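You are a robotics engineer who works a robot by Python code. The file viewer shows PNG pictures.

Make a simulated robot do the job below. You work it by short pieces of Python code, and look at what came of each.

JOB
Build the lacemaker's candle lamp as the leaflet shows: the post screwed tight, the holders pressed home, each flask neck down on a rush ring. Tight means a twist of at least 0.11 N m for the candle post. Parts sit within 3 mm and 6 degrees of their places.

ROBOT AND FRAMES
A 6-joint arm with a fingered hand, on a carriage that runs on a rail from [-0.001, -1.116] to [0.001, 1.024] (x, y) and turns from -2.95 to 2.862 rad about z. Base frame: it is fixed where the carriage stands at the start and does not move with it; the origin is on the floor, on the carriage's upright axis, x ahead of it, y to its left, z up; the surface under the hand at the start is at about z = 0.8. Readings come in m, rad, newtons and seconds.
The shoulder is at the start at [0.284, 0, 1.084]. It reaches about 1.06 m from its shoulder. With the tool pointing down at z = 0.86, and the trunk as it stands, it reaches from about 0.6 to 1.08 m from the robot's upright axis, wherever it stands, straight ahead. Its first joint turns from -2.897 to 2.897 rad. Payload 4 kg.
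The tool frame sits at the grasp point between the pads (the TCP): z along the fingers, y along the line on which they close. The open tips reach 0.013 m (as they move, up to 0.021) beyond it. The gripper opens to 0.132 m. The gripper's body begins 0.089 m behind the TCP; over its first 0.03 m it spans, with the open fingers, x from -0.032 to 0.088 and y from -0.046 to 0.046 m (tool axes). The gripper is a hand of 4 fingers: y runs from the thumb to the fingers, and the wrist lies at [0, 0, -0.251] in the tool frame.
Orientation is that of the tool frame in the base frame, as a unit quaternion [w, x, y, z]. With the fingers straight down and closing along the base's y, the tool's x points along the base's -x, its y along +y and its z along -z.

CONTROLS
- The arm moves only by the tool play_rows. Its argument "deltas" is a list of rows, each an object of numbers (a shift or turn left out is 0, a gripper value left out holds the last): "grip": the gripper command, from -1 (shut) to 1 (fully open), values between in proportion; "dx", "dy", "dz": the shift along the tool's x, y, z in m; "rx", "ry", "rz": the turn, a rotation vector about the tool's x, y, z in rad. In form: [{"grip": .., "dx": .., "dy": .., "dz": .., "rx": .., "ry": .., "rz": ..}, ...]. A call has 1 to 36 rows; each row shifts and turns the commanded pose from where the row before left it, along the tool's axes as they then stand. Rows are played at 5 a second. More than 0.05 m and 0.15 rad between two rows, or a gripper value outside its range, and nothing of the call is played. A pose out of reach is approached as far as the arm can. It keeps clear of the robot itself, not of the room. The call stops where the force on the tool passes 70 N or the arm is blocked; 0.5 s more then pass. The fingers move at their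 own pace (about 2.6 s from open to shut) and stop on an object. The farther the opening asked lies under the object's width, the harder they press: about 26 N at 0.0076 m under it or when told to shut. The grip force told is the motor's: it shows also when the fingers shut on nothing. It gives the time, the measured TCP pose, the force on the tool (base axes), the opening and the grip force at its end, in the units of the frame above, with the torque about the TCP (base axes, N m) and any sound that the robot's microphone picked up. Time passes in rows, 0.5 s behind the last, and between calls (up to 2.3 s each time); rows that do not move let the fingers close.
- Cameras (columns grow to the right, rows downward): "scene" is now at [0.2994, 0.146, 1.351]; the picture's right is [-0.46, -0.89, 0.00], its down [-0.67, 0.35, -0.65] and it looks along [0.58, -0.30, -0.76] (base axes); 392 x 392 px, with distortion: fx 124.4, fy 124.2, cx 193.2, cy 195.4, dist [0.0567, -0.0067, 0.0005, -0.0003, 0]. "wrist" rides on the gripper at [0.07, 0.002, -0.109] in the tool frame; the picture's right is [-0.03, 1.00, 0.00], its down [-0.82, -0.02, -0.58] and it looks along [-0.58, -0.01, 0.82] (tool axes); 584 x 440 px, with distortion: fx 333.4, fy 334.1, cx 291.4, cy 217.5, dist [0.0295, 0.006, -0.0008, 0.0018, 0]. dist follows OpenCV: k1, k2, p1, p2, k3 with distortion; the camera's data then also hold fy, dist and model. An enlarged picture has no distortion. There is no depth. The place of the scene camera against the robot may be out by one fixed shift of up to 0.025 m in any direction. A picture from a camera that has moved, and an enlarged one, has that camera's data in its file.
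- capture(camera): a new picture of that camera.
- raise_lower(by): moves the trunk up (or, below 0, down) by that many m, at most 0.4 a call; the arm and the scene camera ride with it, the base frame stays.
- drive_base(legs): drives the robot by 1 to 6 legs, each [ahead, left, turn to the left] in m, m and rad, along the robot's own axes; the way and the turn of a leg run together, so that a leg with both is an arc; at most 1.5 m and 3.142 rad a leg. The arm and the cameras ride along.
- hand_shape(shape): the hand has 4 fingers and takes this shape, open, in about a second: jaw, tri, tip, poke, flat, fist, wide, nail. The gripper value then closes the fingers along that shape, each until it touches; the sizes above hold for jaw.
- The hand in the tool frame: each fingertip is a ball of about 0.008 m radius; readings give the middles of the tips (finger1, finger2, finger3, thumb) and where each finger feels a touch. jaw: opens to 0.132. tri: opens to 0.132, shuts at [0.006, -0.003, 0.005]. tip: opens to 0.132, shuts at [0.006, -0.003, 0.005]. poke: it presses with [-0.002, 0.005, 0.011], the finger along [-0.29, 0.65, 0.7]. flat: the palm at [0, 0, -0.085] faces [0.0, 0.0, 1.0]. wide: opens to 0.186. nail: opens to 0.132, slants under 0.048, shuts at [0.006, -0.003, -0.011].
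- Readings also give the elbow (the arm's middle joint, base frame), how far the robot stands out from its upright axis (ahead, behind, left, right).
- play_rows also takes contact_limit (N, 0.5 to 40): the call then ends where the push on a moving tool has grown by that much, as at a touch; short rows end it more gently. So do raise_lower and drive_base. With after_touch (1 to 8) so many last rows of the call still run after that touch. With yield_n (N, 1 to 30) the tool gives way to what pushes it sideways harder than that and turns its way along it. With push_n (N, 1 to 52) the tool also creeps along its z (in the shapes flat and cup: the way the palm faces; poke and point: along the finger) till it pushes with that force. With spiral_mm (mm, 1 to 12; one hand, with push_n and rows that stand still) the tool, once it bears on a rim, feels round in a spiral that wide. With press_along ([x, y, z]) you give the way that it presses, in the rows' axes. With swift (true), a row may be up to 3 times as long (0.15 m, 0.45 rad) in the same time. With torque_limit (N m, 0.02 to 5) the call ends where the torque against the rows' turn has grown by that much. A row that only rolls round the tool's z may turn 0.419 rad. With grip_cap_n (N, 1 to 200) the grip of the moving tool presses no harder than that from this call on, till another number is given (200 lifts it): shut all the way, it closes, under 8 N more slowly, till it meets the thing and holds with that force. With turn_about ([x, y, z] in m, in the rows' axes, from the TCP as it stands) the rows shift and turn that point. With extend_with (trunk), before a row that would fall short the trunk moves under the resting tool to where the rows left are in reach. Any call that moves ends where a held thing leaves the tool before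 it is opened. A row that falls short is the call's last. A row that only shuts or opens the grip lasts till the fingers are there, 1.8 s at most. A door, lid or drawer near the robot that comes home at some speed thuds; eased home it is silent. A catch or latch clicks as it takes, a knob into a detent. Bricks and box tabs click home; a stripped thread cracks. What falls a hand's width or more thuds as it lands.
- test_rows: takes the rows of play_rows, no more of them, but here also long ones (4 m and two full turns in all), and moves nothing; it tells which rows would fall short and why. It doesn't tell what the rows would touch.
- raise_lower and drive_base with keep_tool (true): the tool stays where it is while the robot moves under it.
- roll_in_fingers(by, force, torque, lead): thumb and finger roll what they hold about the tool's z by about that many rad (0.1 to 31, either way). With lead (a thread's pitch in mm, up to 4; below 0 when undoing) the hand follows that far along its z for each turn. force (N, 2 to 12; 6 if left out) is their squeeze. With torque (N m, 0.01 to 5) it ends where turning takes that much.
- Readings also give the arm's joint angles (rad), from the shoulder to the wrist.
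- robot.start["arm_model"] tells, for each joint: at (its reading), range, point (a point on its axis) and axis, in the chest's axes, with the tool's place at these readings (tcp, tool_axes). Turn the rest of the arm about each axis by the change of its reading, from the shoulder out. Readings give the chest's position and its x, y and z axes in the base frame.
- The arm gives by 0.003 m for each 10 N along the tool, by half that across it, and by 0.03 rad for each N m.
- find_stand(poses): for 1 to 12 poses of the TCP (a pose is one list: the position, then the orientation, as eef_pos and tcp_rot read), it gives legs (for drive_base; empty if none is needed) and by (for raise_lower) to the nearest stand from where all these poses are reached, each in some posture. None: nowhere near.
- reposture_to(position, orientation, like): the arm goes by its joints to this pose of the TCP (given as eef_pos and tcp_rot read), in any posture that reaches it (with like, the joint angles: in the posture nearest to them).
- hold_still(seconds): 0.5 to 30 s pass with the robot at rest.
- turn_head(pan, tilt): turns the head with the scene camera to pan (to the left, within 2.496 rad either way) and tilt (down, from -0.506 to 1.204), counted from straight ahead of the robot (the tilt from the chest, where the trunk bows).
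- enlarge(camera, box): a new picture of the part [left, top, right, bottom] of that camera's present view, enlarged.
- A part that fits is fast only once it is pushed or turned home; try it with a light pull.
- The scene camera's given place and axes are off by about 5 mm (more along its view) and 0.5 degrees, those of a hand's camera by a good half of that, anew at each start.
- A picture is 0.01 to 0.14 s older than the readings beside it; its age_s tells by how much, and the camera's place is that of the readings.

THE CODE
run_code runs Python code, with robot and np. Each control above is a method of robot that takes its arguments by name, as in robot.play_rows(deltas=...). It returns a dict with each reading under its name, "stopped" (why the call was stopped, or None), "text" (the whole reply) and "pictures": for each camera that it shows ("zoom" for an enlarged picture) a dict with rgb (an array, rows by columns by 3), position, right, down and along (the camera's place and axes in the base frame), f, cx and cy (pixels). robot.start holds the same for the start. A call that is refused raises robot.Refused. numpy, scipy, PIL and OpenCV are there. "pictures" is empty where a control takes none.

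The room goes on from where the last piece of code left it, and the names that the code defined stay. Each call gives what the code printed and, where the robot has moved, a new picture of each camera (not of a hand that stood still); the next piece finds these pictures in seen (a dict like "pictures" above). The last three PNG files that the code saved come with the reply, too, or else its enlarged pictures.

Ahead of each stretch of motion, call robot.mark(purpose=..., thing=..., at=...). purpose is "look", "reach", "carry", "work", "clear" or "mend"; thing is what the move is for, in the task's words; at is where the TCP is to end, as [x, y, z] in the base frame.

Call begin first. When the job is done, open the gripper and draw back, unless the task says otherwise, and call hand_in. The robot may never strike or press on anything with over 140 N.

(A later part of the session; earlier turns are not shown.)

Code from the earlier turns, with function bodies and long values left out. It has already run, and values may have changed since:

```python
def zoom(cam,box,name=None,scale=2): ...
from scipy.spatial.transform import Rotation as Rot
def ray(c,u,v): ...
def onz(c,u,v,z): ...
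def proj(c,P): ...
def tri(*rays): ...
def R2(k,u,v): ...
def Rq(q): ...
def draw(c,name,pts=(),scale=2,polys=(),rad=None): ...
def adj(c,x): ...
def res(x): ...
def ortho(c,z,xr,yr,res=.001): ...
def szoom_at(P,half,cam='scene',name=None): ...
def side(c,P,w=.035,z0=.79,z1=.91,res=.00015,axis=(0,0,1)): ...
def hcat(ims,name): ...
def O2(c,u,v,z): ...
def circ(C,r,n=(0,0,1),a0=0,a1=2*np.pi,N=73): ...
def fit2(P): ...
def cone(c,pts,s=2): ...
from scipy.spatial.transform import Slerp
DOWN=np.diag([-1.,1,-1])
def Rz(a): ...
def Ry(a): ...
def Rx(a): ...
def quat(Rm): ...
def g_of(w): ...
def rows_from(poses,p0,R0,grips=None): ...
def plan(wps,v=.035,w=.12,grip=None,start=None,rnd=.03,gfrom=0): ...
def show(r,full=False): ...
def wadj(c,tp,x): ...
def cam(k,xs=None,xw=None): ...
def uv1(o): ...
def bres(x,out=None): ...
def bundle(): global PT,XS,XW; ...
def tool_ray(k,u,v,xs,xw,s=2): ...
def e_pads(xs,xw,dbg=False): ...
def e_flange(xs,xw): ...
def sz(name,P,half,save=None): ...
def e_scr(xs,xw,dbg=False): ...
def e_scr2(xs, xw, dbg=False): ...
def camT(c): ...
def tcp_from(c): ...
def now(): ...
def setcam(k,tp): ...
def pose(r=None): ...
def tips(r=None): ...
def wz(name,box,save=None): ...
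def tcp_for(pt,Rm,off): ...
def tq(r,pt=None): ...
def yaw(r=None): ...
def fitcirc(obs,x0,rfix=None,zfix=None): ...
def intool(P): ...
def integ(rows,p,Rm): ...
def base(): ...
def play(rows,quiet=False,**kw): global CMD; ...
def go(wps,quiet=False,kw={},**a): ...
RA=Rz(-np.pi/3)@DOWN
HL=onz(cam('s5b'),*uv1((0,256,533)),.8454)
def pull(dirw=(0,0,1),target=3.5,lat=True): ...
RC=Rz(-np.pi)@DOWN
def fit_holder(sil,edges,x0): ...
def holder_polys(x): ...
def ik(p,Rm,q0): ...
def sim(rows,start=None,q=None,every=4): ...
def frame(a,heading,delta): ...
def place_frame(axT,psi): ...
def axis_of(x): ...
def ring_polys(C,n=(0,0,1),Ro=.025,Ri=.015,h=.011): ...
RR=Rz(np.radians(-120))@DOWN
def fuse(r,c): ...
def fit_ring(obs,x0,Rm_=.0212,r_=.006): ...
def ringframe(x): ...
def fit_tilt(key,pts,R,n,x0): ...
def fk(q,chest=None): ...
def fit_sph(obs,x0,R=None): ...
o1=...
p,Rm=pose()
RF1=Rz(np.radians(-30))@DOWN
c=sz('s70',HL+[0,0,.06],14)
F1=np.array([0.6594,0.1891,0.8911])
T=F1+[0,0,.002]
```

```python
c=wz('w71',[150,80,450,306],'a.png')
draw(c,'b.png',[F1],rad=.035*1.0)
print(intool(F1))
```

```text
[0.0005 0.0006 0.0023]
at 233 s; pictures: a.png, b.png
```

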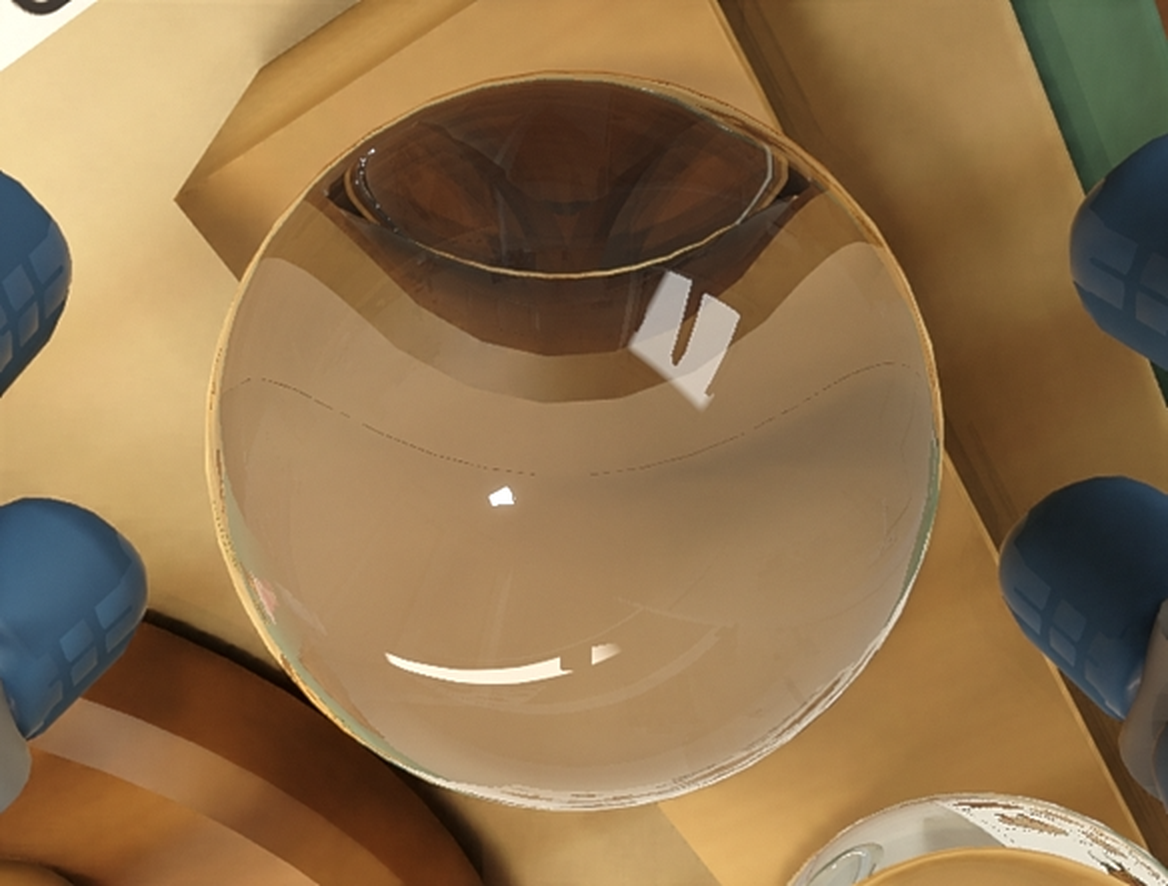

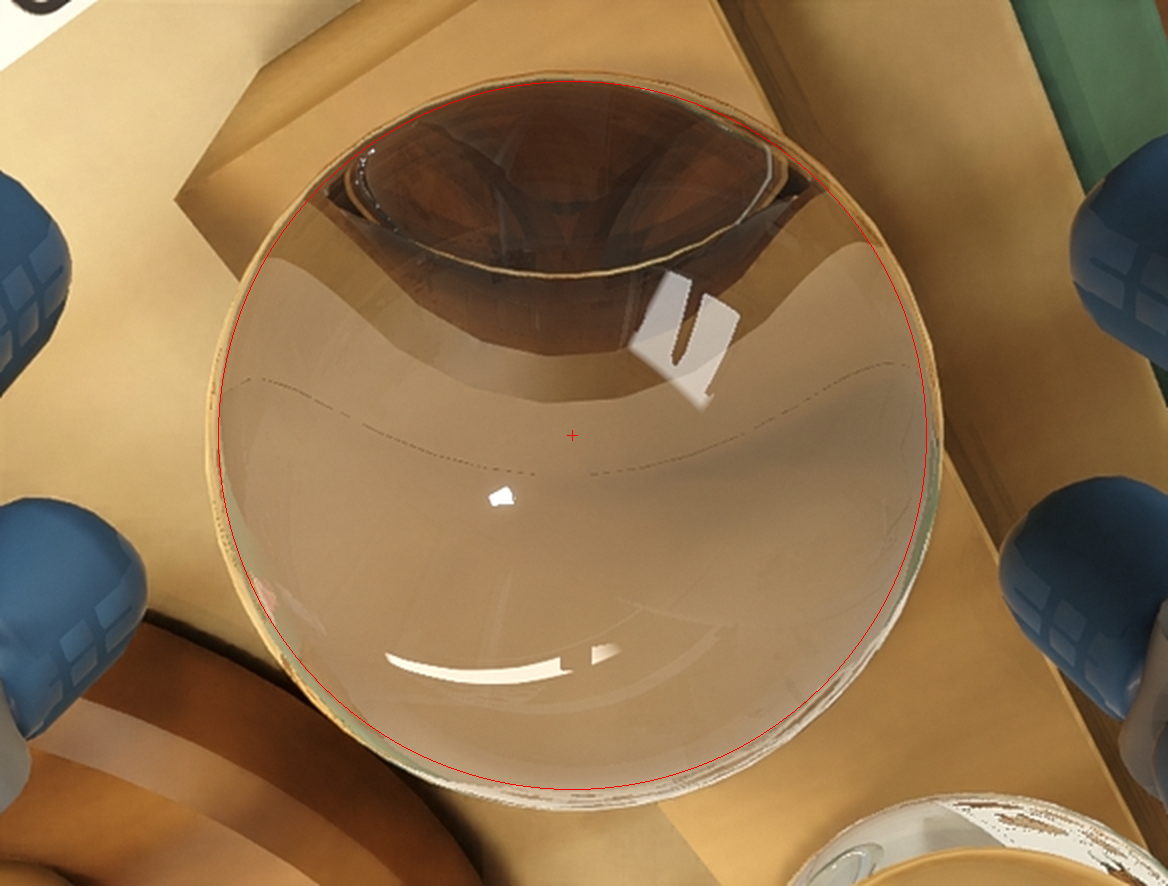

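```python
o71=('w71',[(206,440),(572,71),(943,432),(575,810)])
o70=('w70',[(298,478),(570,198),(843,475),(570,752)])
x,e=fit_sph([o71],F1,R=.035); print(x,e,intool(x))
x,e=fit_sph([o70,o71],F1); print(x,e,intool(x))
```

```text
[0.6602 0.1887 0.8919 0.035 ] 3.19340198211282e-06 [-0.0003  0.0006  0.0014]
[0.6583 0.1898 0.8952 0.0341] 0.0003667398599058458 [ 0.0019  0.0006 -0.0018]
at 233 s; pictures: none, as the robot has not moved
```

```python
r=play([dict(grip=-1.)],grip_cap_n=12)
print(r['text'])
```

```text
t 235.3 p [0.6593 0.1883 0.8927] z-axis [-0.0039  0.0036 -1.    ] x-axis [-0.8647  0.5022  0.0052] F [-0.1, 0.6, 0.3] T [-0.01, 0.02, 0.0] w 0.0534 gf 12.2 stop None
    mean force: [0.06, 0.02, -0.12]
    fingertips: [[0.0184, 0.0349, 0.0054], [-0.0176, 0.035, 0.0052], [-0.0182, -0.0361, 0.0046], [0.0189, -0.0342, 0.0053]]
    touch: [[0.0177, 0.0301, 0.0041], [-0.0166, 0.0305, 0.0042], [-0.0178, -0.0313, 0.0041], [0.0163, -0.0299, 0.004]]
    joint angles: [-0.04, 0.349, 0.0, 2.361, 0.009, 0.436, -1.018]
    joints allow a turn about the tool's z of: [4.014, -1.92]
t: 235.3
eef_pos: [0.6602, 0.189, 0.8921]
tcp_rot: [-0.002, 0.26, 0.966, 0.002]
ft_force: [-0.1, 0.6, 0.3]
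mean force: [0.06, 0.02, -0.12]
ft_torque: [-0.01, 0.02, 0.0]
width: 0.0534
gripper_force: 12.2
shape: tip
fingertips: [[0.0184, 0.0349, 0.0054], [-0.0176, 0.035, 0.0052], [-0.0182, -0.0361, 0.0046], [0.0189, -0.0342, 0.0053]]
touch: [[0.0177, 0.0301, 0.0041], [-0.0166, 0.0305, 0.0042], [-0.0178, -0.0313, 0.0041], [0.0163, -0.0299, 0.004]]
joint angles: [-0.04, 0.349, 0.0, 2.361, 0.009, 0.436, -1.018]
elbow: [0.4674, 0.1819, 1.4699]
joints allow a turn about the tool's z of: [4.014, -1.92]
trunk travel left (down, up): [-0.4, 0.228]
robot x, y, heading: [0.0011, 0.1794, -0.007]
stands out: [0.717, 0.3, 1.079, 1.522]
chest position: [0.2837, 0.1748, 1.0839]
chest axes: [[1.0, -0.0052, 0.0], [0.0052, 1.0, 0.0], [0.0, 0.0, 1.0]]
head pan, tilt: [-0.475, 0.859]
at 235 s; pictures: scene, wrist
```

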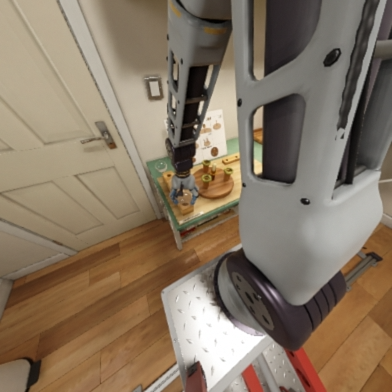

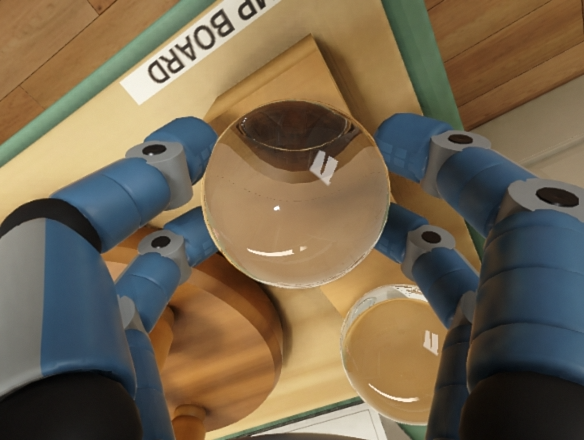

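```python
HRb=np.array([0.7140,-0.1010])
p,Rm=pose()
T=np.array([HRb[0],HRb[1],1.006])
robot.mark(purpose='carry',thing='flask',at=T.tolist())
CMD=None
def lerpR(a,b,s): return Slerp([0,1],Rot.from_matrix([a,b]))(s).as_matrix()
wps=[(p+[0,0,.062],Rm),(np.array([0.662,0.165,1.012]),lerpR(RF1,RR,.1)),(np.array([0.680,-0.02,1.018]),lerpR(RF1,RR,.72)),(T+[-.004,.006,.008],lerpR(RF1,RR,.98)),(T,RR)]
rows=plan(wps,v=.022,w=.11,rnd=.02,start=base())
print(len(rows)); 
t=robot.test_rows(deltas=rows); print(t['text'][:400])
```

```text
21
every row is in reach
fingertips at the last pose, as now bent (base frame): [[0.755, -0.101, 1.003], [0.737, -0.133, 1.003], [0.675, -0.097, 1.003], [0.695, -0.066, 1.003]]
at 235 s; pictures: scene, wrist
```

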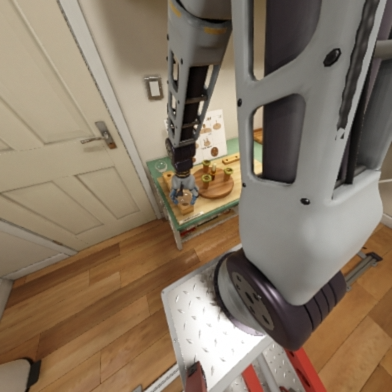

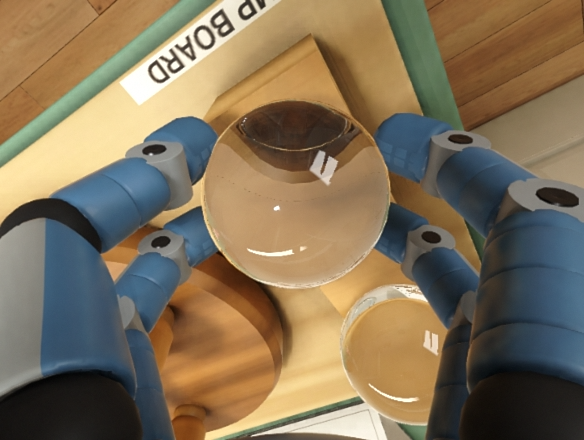

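```python
wps[0]=(p+[0,0,.074],Rm)
r=go(wps,v=.022,w=.11,rnd=.018)
print(r['text'][:600])
```

```text
t 240.0 p [ 0.7146 -0.1002  1.0071] z-axis [ 0.0004 -0.0003 -1.    ] x-axis [ 0.4954  0.8687 -0.0001] F [-0.1, 0.0, -1.8] T [-0.02, -0.02, 0.0] w 0.053 gf 12.1 stop None
    fingertips: [[0.0184, 0.0349, 0.0054], [-0.0176, 0.035, 0.0052], [-0.0182, -0.0361, 0.0046], [0.0189, -0.0342, 0.0053]]
    touch: [[0.0174, 0.0297, 0.0039], [-0.0157, 0.0303, 0.0039], [-0.0168, -0.0317, 0.0039], [0.0174, -0.0303, 0.0034]]
    joint angles: [0.562, 0.377, 0.0, 1.874, 0.0, 0.89, -0.049]
    joints allow a turn about the tool's z of: [2.967, -2.967]
err mm [0.5576 0.7869 1.1029]
t: 240.0
eef_pos: [0.7154, -0.1009, 1.0074]
tcp_rot: [0.0, 0.865, 0.503, 0.001]
ft_force: [-0.1, 0.0, -1.8]
ft_torque: [-0.02, -0.02, 0.0]
width: 0.053
gripper_force: 12.1
shape: tip
fingertips: [[0.0184, 0.0349, 0.0054], [-0.0176, 0.035, 0.0052], [-0.0182, -0.0361, 0.0046], [0.0189, -0.0342, 0.0053]]
touch: [[0.0174, 0.0297, 0.0039], [-0.0157, 0.0303, 0.0039], [-0.0168, -0.0317, 0.0039], [0.0174, -0.0303, 0.0034]]
joint angles: [0.562, 0.377, 0.0, 1.874, 0.0, 0.89, -0.049]
elbow: [0.4469, 0.0727, 1.465]
joints allow a turn about the tool's z of: [2.967, -2.967]
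trunk travel left (down, up): [
at 240 s; pictures: scene, wrist
```

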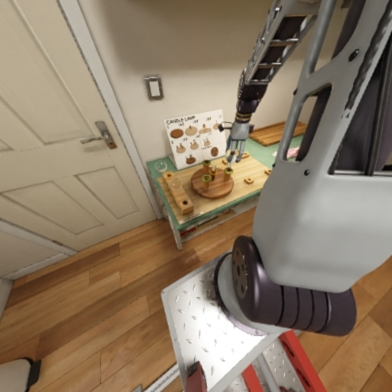

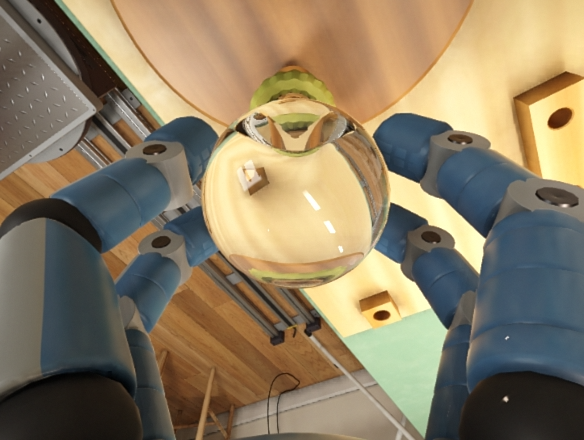

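```python
c=sz('s80',[HRb[0],HRb[1],0.945],16,'a.png')
side(c,[HRb[0],HRb[1],0],w=.04,z0=.88,z1=1.0,res=.00015).save('b.png')
cw=wz('w72',[220,40,370,153],'c.png')
print(c['position'])
```

```text
[0.3124 0.321  1.3473]
at 240 s; pictures: a.png, b.png, c.png
```

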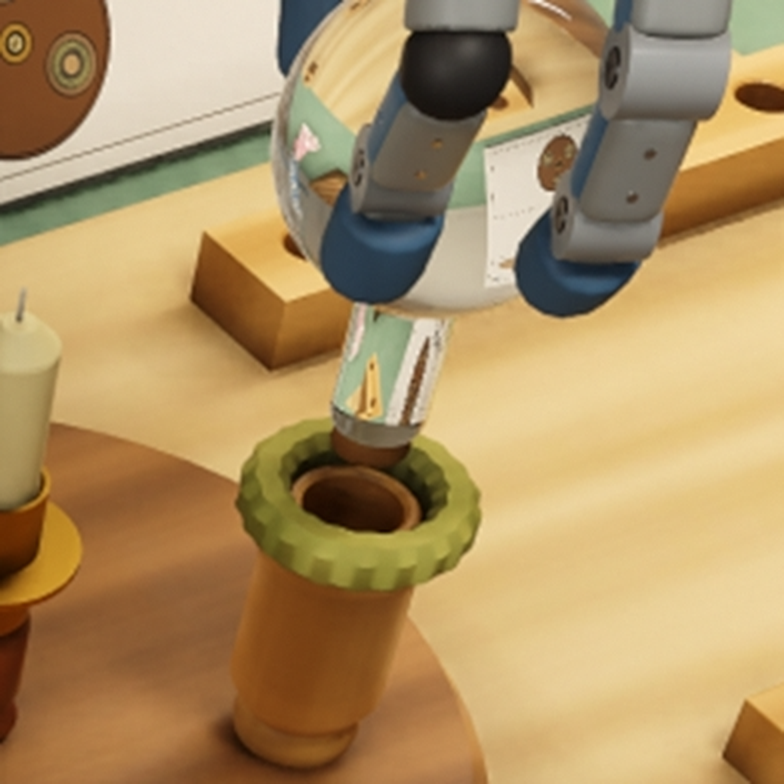

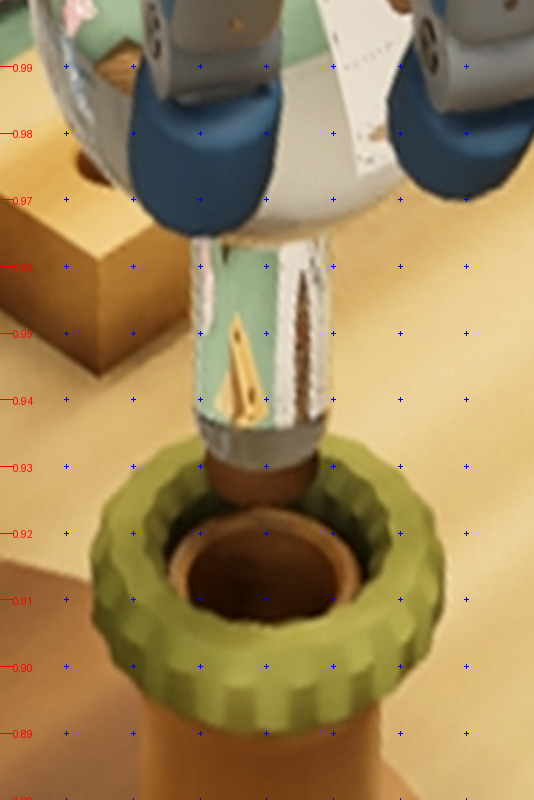

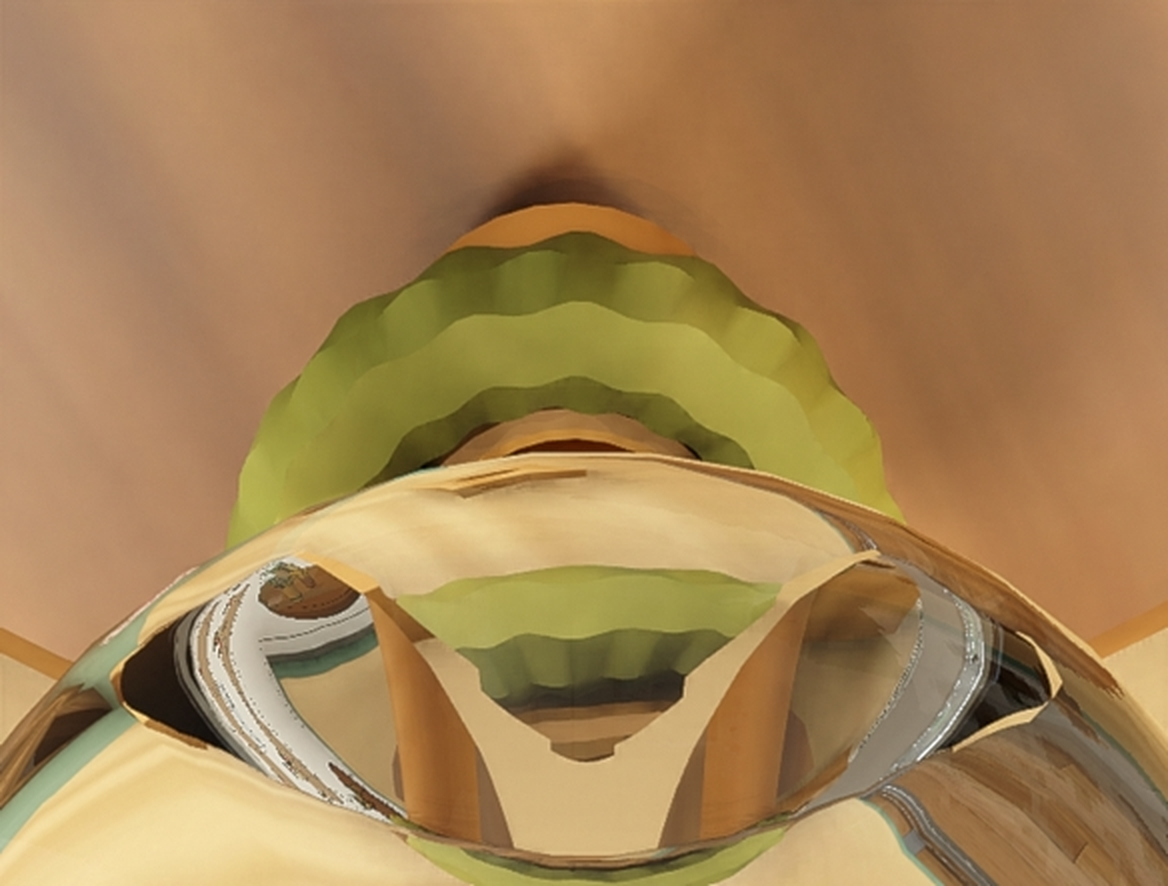

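```python
p,Rm=pose()
T=np.array([p[0]-.0004,p[1]-.0005,0.9475])
robot.mark(purpose='carry',thing='flask',at=T.tolist())
zs=list(np.linspace(p[2],0.955,12)[1:])+[.9525,.950,.9485,.947,.9455]
ps=[(np.array([T[0],T[1],z]),Rm) for z in zs]
r=play(rows_from(ps,p,Rm),contact_limit=3)
c=sz('s81',[HRb[0],HRb[1],0.93],16,'a.png')
side(c,[HRb[0],HRb[1],0],w=.045,z0=.87,z1=.99,res=.00015).save('b.png')
```

```text
t 243.6 p [ 0.714  -0.1002  0.9508] z-axis [ 0.0014 -0.0007 -1.    ] x-axis [0.4937 0.8697 0.0001] F [-0.1, 0.7, -2.5] T [0.02, 0.03, 0.03] w 0.0536 gf 11.9 stop stopped in row 15: the force on the tool changed by as much as was asked; the commanded pose now lies on the row's line, as far along as the tool got
    fingertips: [[0.0184, 0.0349, 0.0054], [-0.0176, 0.035, 0.0052], [-0.0186, -0.0351, 0.0041], [0.0189, -0.0342, 0.0053]]
    touch: [[0.0168, 0.0301, 0.0046], [-0.0159, 0.0311, 0.0043], [-0.016, -0.03, 0.0028], [0.0168, -0.029, 0.0034]]
    joint angles: [0.562, 0.454, 0.0, 1.929, 0.0, 0.757, -0.051]
    joints allow a turn about the tool's z of: [2.967, -2.967]
    stopped in row 15: the force on the tool changed by as much as was asked; the commanded pose now lies on the row's line, as far along as the tool got
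at 244 s; pictures: scene, wrist, a.png, b.png
```

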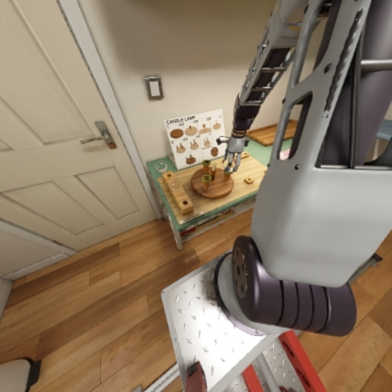

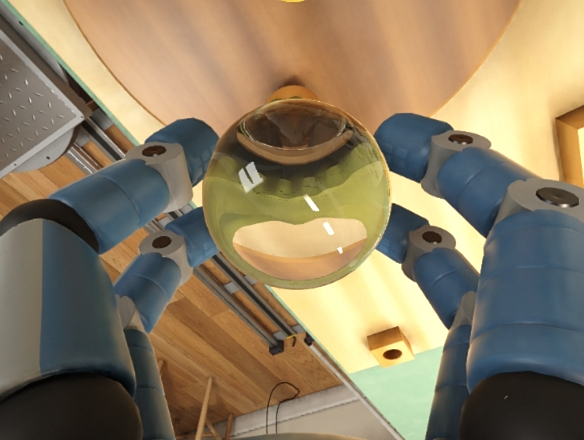

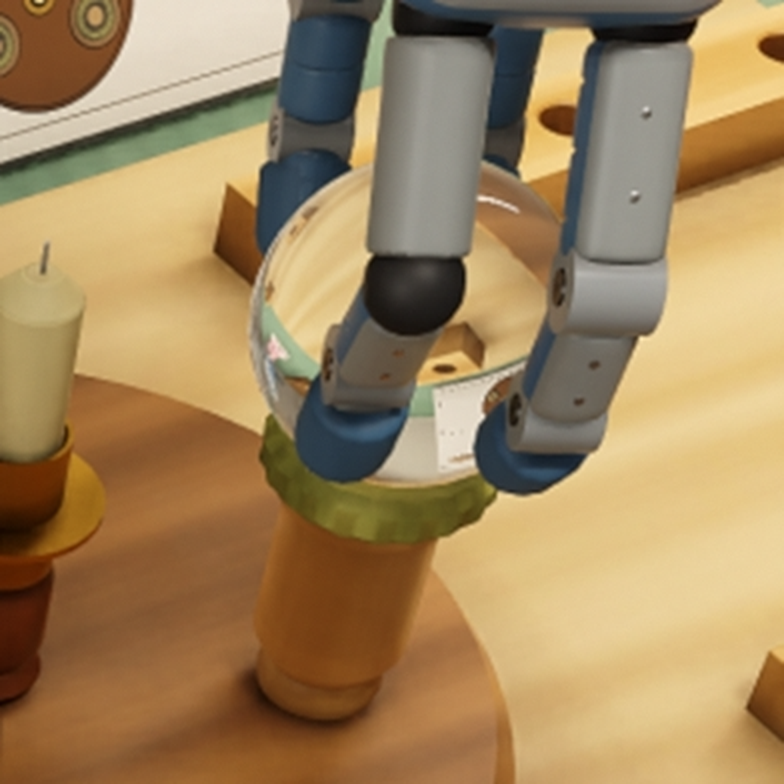

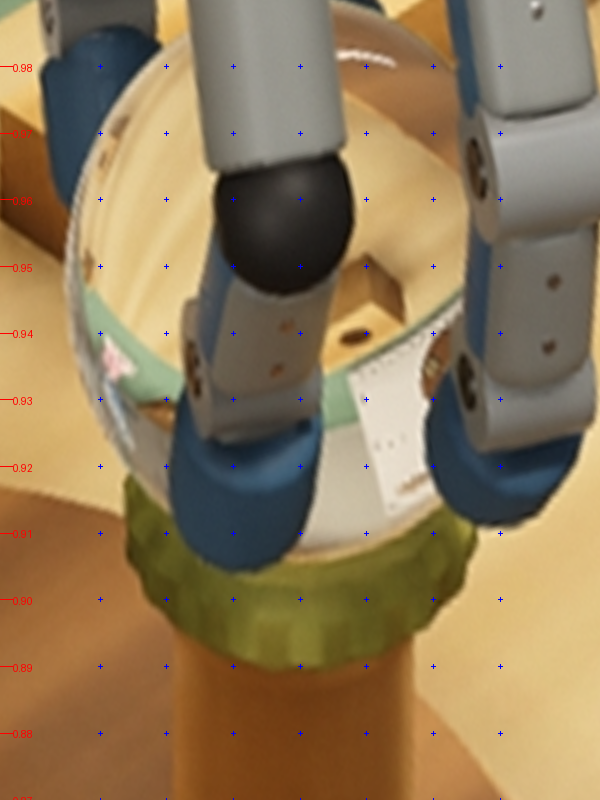

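```python
r=play([dict(dz=.001),dict(dz=.001),dict(),dict()])
if r['ft_force'][2]>-1.2 or True:
    robot.mark(purpose='clear',thing='flask',at=pose()[0].tolist())
    r=play([dict(grip=g_of(.088))])
c=sz('s82',[HRb[0],HRb[1],0.93],16,'a.png')
side(c,[HRb[0],HRb[1],0],w=.045,z0=.87,z1=.99,res=.00015).save('b.png')
```

```text
t 244.6 p [ 0.7141 -0.1     0.9501] z-axis [ 0.001  -0.0005 -1.    ] x-axis [0.4936 0.8697 0.0001] F [-0.5, 0.8, 2.4] T [0.02, 0.0, -0.02] w 0.0536 gf 12.4 stop None
    mean force: [-0.03, -0.16, 1.54]
    fingertips: [[0.0184, 0.0349, 0.0054], [-0.0176, 0.035, 0.0052], [-0.0186, -0.0351, 0.0041], [0.0189, -0.0342, 0.0053]]
    touch: [[0.0176, 0.0309, 0.0036], [-0.0157, 0.0301, 0.0046], [-0.0174, -0.0294, 0.0039], [0.0178, -0.0289, 0.0024]]
    joint angles: [0.562, 0.456, 0.0, 1.929, 0.0, 0.756, -0.051]
    joints allow a turn about the tool's z of: [2.967, -2.967]
t 250.1 p [ 0.7142 -0.1001  0.9507] z-axis [ 0.0026 -0.0013 -1.    ] x-axis [0.4936 0.8697 0.0001] F [-0.1, -0.5, 0.3] T [-0.01, 0.0, -0.01] w 0.0839 gf 0.0 stop None
    mean force: [-0.17, 0.06, -0.21]
    fingertips: [[0.018, 0.0523, 0.005], [-0.018, 0.0516, 0.0055], [-0.0184, -0.0519, 0.0049], [0.0184, -0.0519, 0.005]]
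    joint angles: [0.562, 0.454, 0.0, 1.929, 0.0, 0.756, -0.051]
    joints allow a turn about the tool's z of: [2.967, -2.967]
at 250 s; pictures: scene, wrist, a.png, b.png
```

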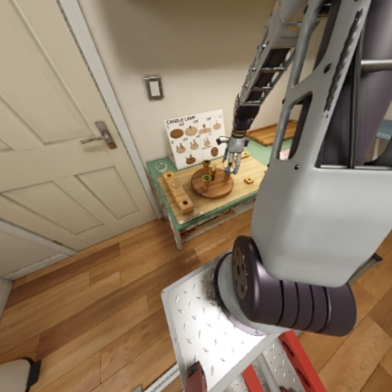

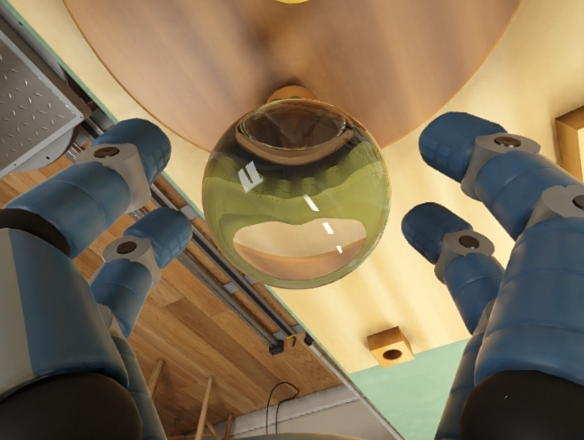

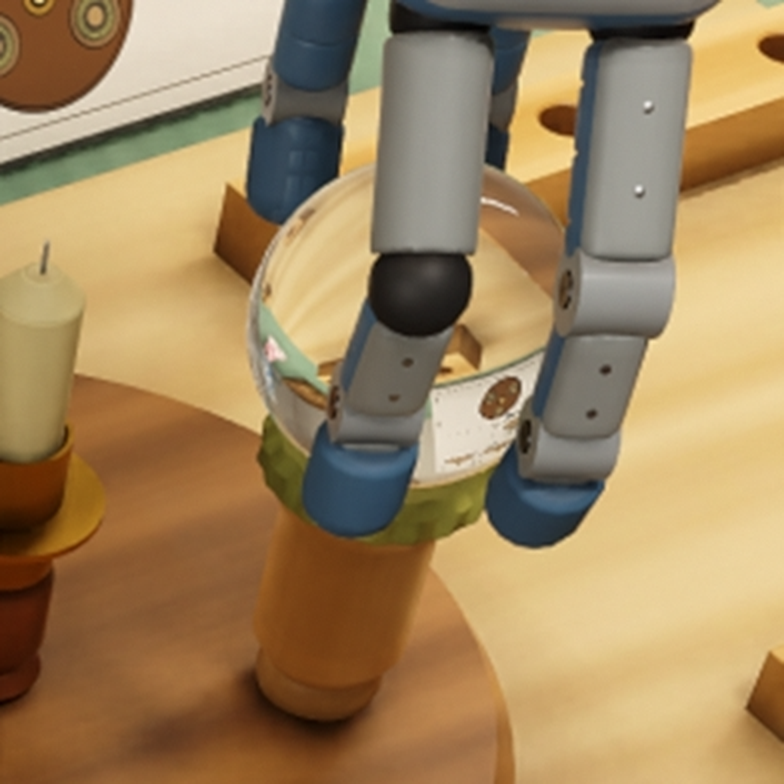

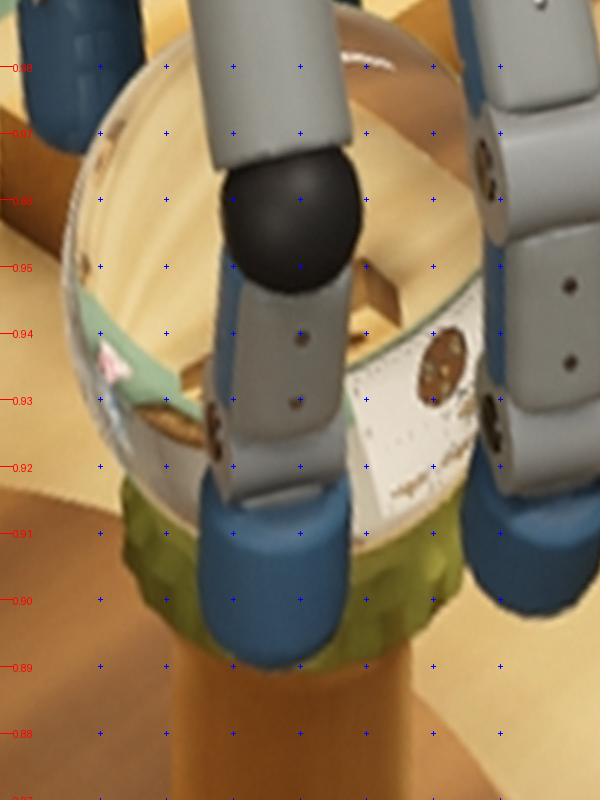

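```python
F3=np.array([0.9738,0.2073,0.8759]); F2=np.array([0.774,0.190,0.891])
c=sz('s83',[0.87,0.2,0.86],24)
draw(c,'a.png',[F2,F3],rad=.035,scale=3 if c['rgb'].shape[1]<500 else 1)
side(c,F3,w=.045,z0=.785,z1=.925,res=.00018).save('b.png')
print(c['rgb'].shape)
```

```text
(392, 392, 3)
at 250 s; pictures: a.png, b.png
```

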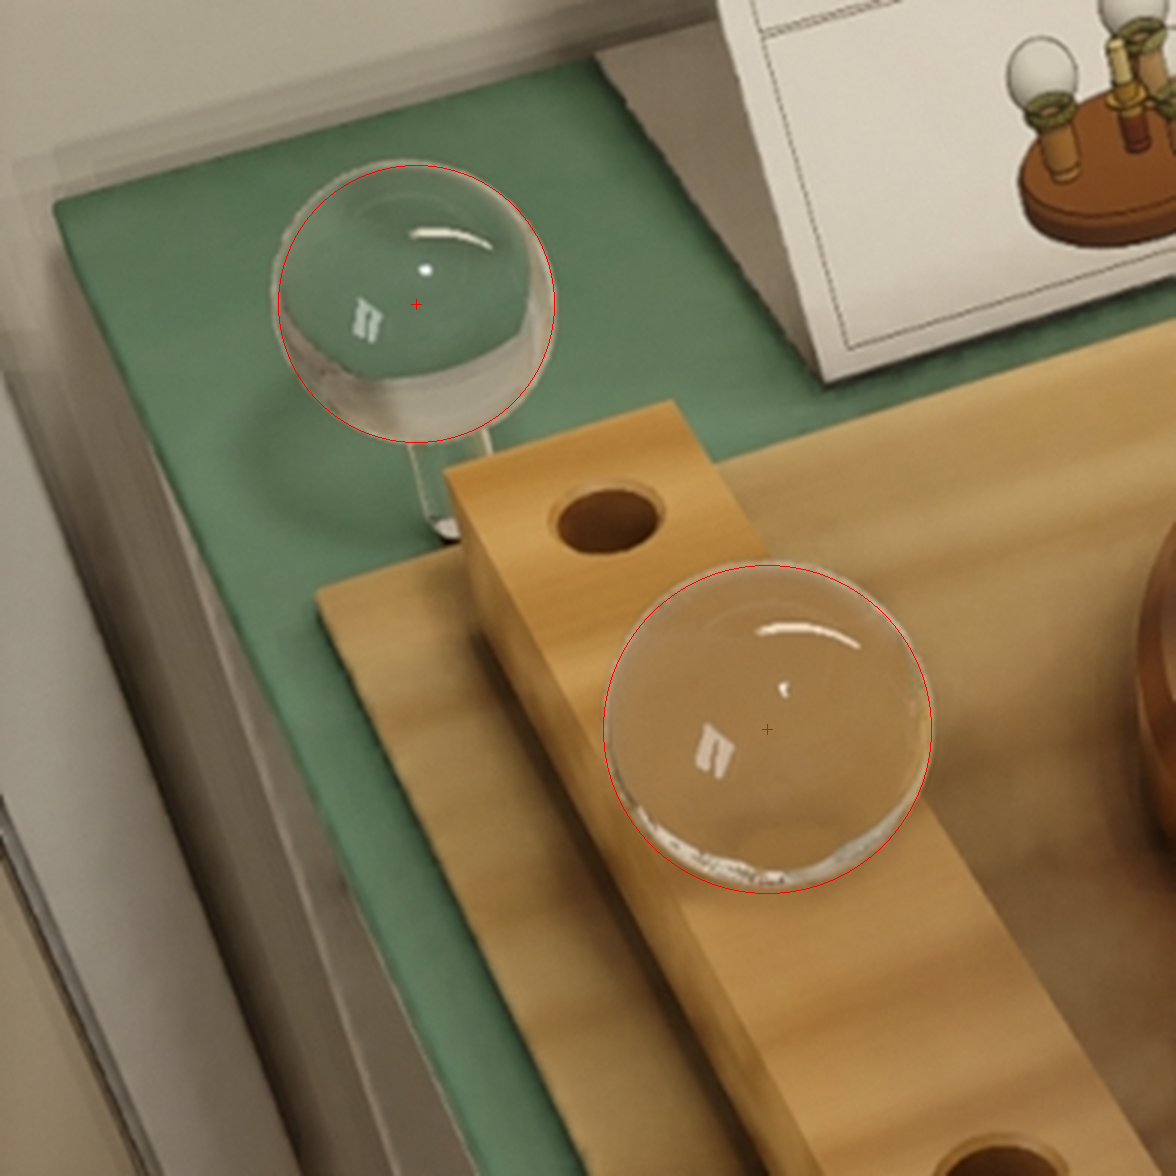

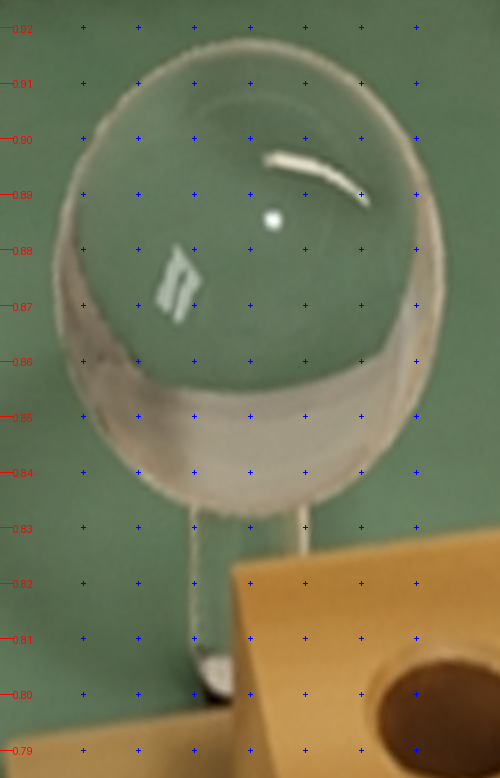

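```python
CMD=None
p,Rm=pose()
T=np.array([F3[0],F3[1],0.932])
robot.mark(purpose='reach',thing='flask',at=T.tolist())
wps=[(p+[0,0,.068],Rm),(np.array([0.80,0.0,1.03]),lerpR(RR,RC,.35)),(np.array([0.965,0.197,0.995]),RC),(T,RC)]
rows=plan(wps,v=.032,w=.12,rnd=.02,start=base())
t=robot.test_rows(deltas=rows); print(len(rows),t['text'][:200])
if t['text'].startswith('every row'):
    r=go(wps,v=.032,w=.12,rnd=.02)
    c=wz('w73',[150,20,450,246],'a.png')
```

```text
19 every row is in reach
fingertips at the last pose, as now bent (base frame): [[0.994, 0.154, 0.926], [0.958, 0.154, 0.926], [0.958, 0.258, 0.925], [0.995, 0.258, 0.925]]
t 254.5 p [0.9756 0.2067 0.9309] z-axis [ 0.0006 -0.0019 -1.    ] x-axis [ 1.     -0.0013  0.0006] F [0.2, -0.2, -0.3] T [-0.03, 0.0, -0.04] w 0.084 gf 0.0 stop None
    fingertips: [[0.018, 0.0523, 0.005], [-0.018, 0.0516, 0.0055], [-0.0184, -0.0519, 0.0049], [0.0184, -0.0519, 0.005]]
    joint angles: [-0.052, 0.852, 0.0, 1.236, -0.003, 1.052, 1.621]
    joints allow a turn about the tool's z of: [1.396, -4.538]
err mm [ 1.8007 -0.5901 -1.126 ]
at 255 s; pictures: scene, wrist, a.png
```

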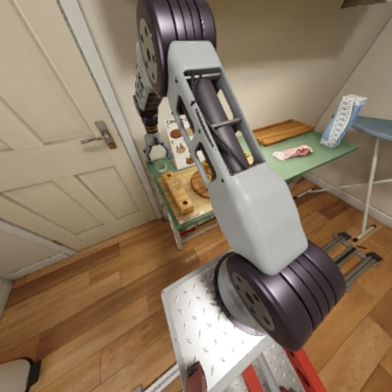

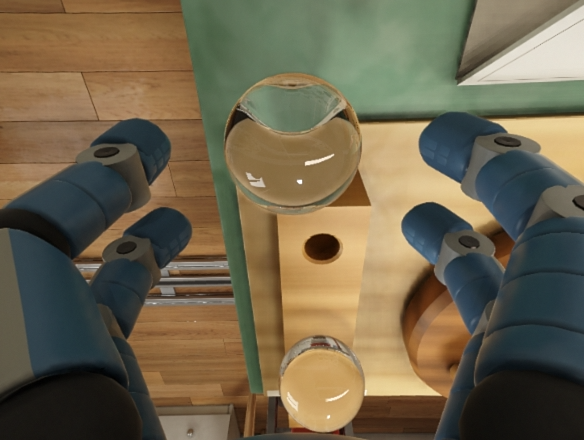

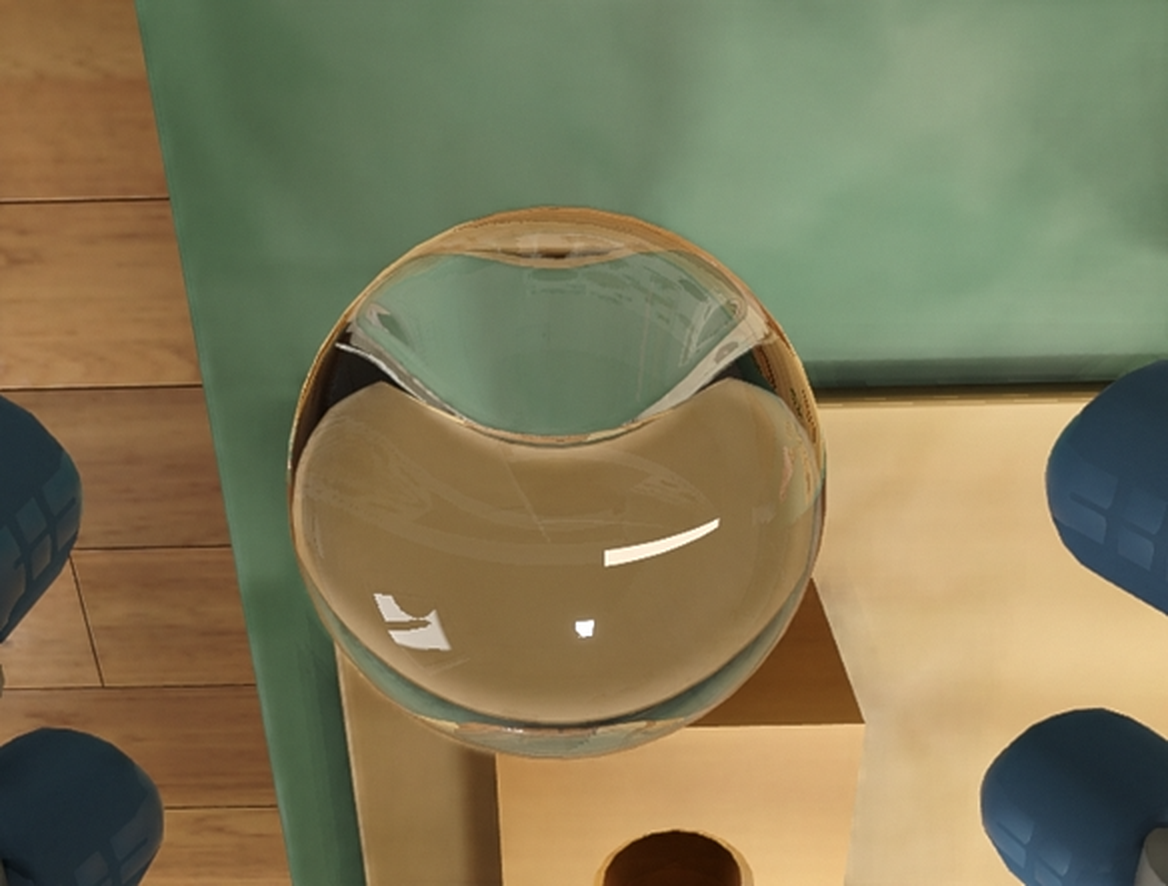

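```python
o73=('w73',[(287,485),(556,206),(826,478),(557,758)])
x,e=fit_sph([o73],F3,R=.035); print(x,e,intool(x))
c=wz('w74',[250,320,400,433],'a.png')
```

```text
[0.9725 0.2076 0.8774 0.035 ] 2.0357323947860217e-05 [-0.0032 -0.001   0.0534]
at 255 s; pictures: a.png
```

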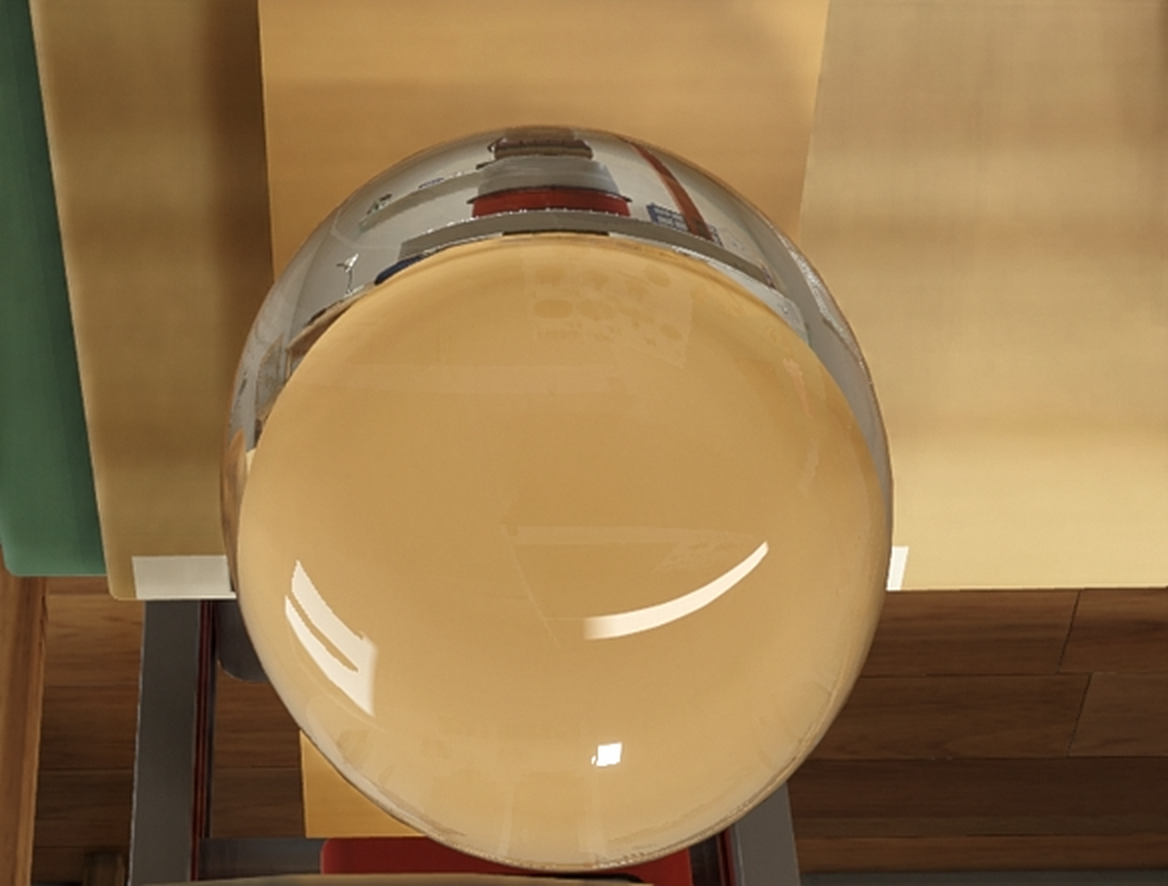

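```python
x2,e=fit_sph([('w74',[(220,490),(553,125),(894,510),(585,872)])],F2,R=.035); print('F2',x2,e)
F3=np.array([0.9722,0.2076,0.877])
T=F3+[0,0,.0012]
robot.mark(purpose='reach',thing='flask',at=T.tolist())
r=go([(T,RC)],v=.02)
c=wz('w75',[150,80,450,306],'a.png')
```

```text
F2 [0.7751 0.1891 0.892  0.035 ] 6.482069754155939e-06
t 256.0 p [0.9731 0.2075 0.8776] z-axis [ 0.0022 -0.0021 -1.    ] x-axis [ 1.     -0.001   0.0022] F [-0.1, -0.2, 0.1] T [0.01, -0.01, -0.01] w 0.084 gf 0.0 stop None
    fingertips: [[0.018, 0.0523, 0.005], [-0.018, 0.0516, 0.0055], [-0.0184, -0.0519, 0.0049], [0.0184, -0.0519, 0.005]]
    joint angles: [-0.054, 0.909, 0.0, 1.274, -0.003, 0.956, 1.623]
    joints allow a turn about the tool's z of: [1.396, -4.538]
err mm [ 0.8998 -0.1236 -0.6428]
at 256 s; pictures: scene, wrist, a.png
```

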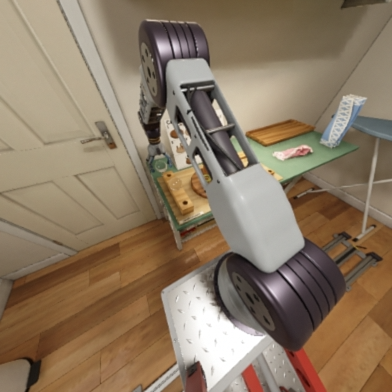

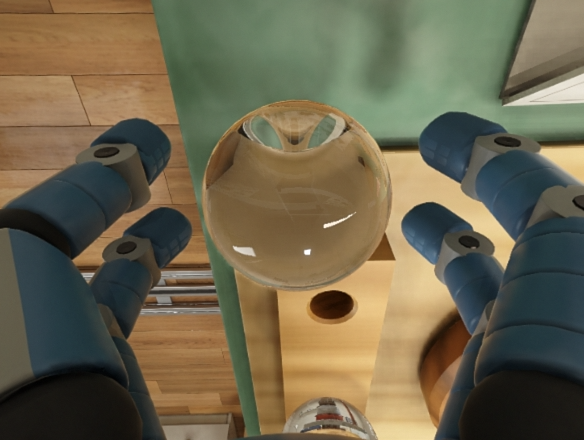

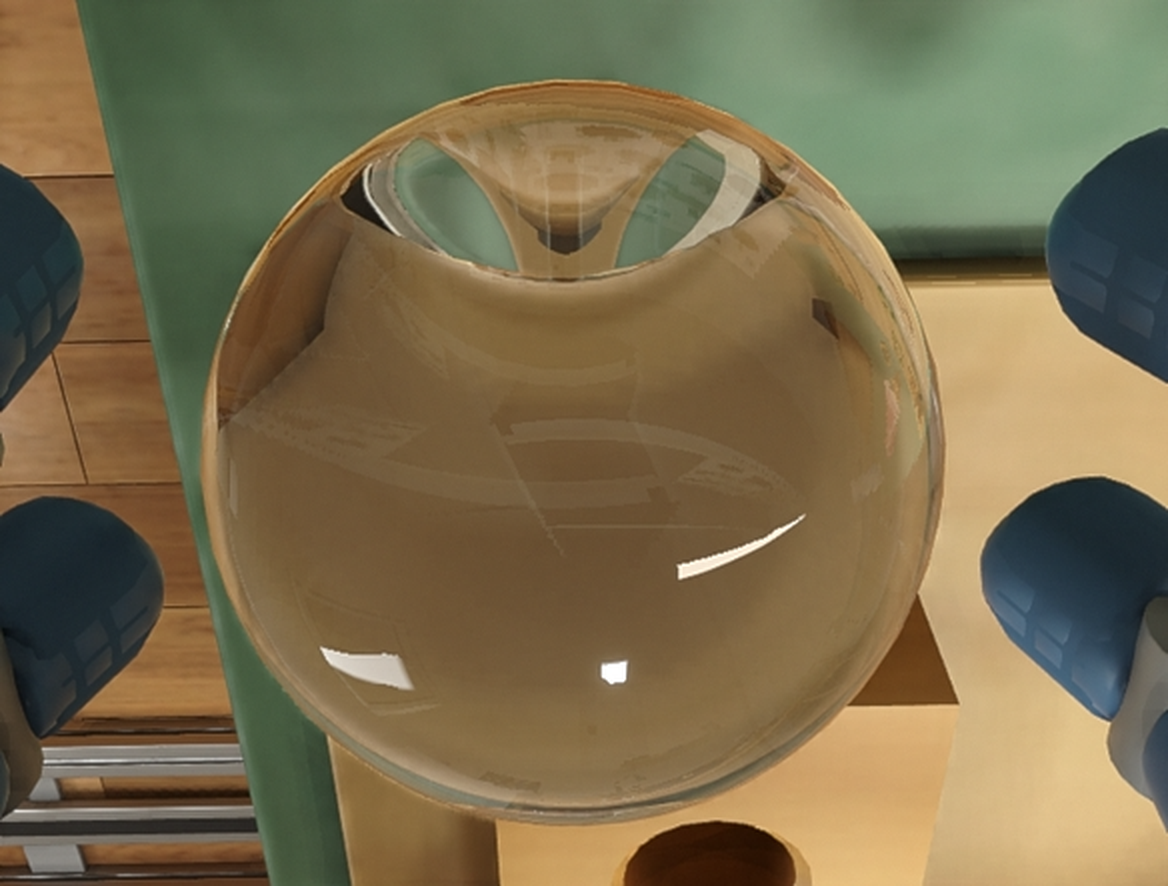

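```python
x,e=fit_sph([('w75',[(201,450),(572,79),(944,445),(575,825)])],F3,R=.035); print(x,e,intool(x))
r=play([dict(grip=-1.)],grip_cap_n=12)
c=sz('s84',[F3[0],F3[1],0.85],14)
side(c,F3,w=.06,z0=.785,z1=.925,res=.00018).save('b.png')
```

```text
[0.9725 0.2071 0.8777 0.035 ] 3.470901441603863e-05 [-0.0006  0.0004 -0.0001]
t 258.9 p [0.9728 0.2074 0.8773] z-axis [ 0.0018 -0.0021 -1.    ] x-axis [ 1.     -0.001   0.0018] F [-0.1, -1.0, 0.3] T [0.02, -0.01, -0.02] w 0.0531 gf 12.7 stop None
    mean force: [-0.01, 0.08, -0.17]
    fingertips: [[0.0182, 0.0332, 0.0055], [-0.0178, 0.0351, 0.0051], [-0.0184, -0.0341, 0.0047], [0.0188, -0.0341, 0.0053]]
    touch: [[0.0168, 0.0294, 0.0035], [-0.0163, 0.0298, 0.0032], [-0.0158, -0.0301, 0.0033], [0.0152, -0.0305, 0.0021]]
    joint angles: [-0.054, 0.909, 0.0, 1.276, -0.003, 0.955, 1.623]
    joints allow a turn about the tool's z of: [1.396, -4.538]
at 259 s; pictures: scene, wrist, b.png
```

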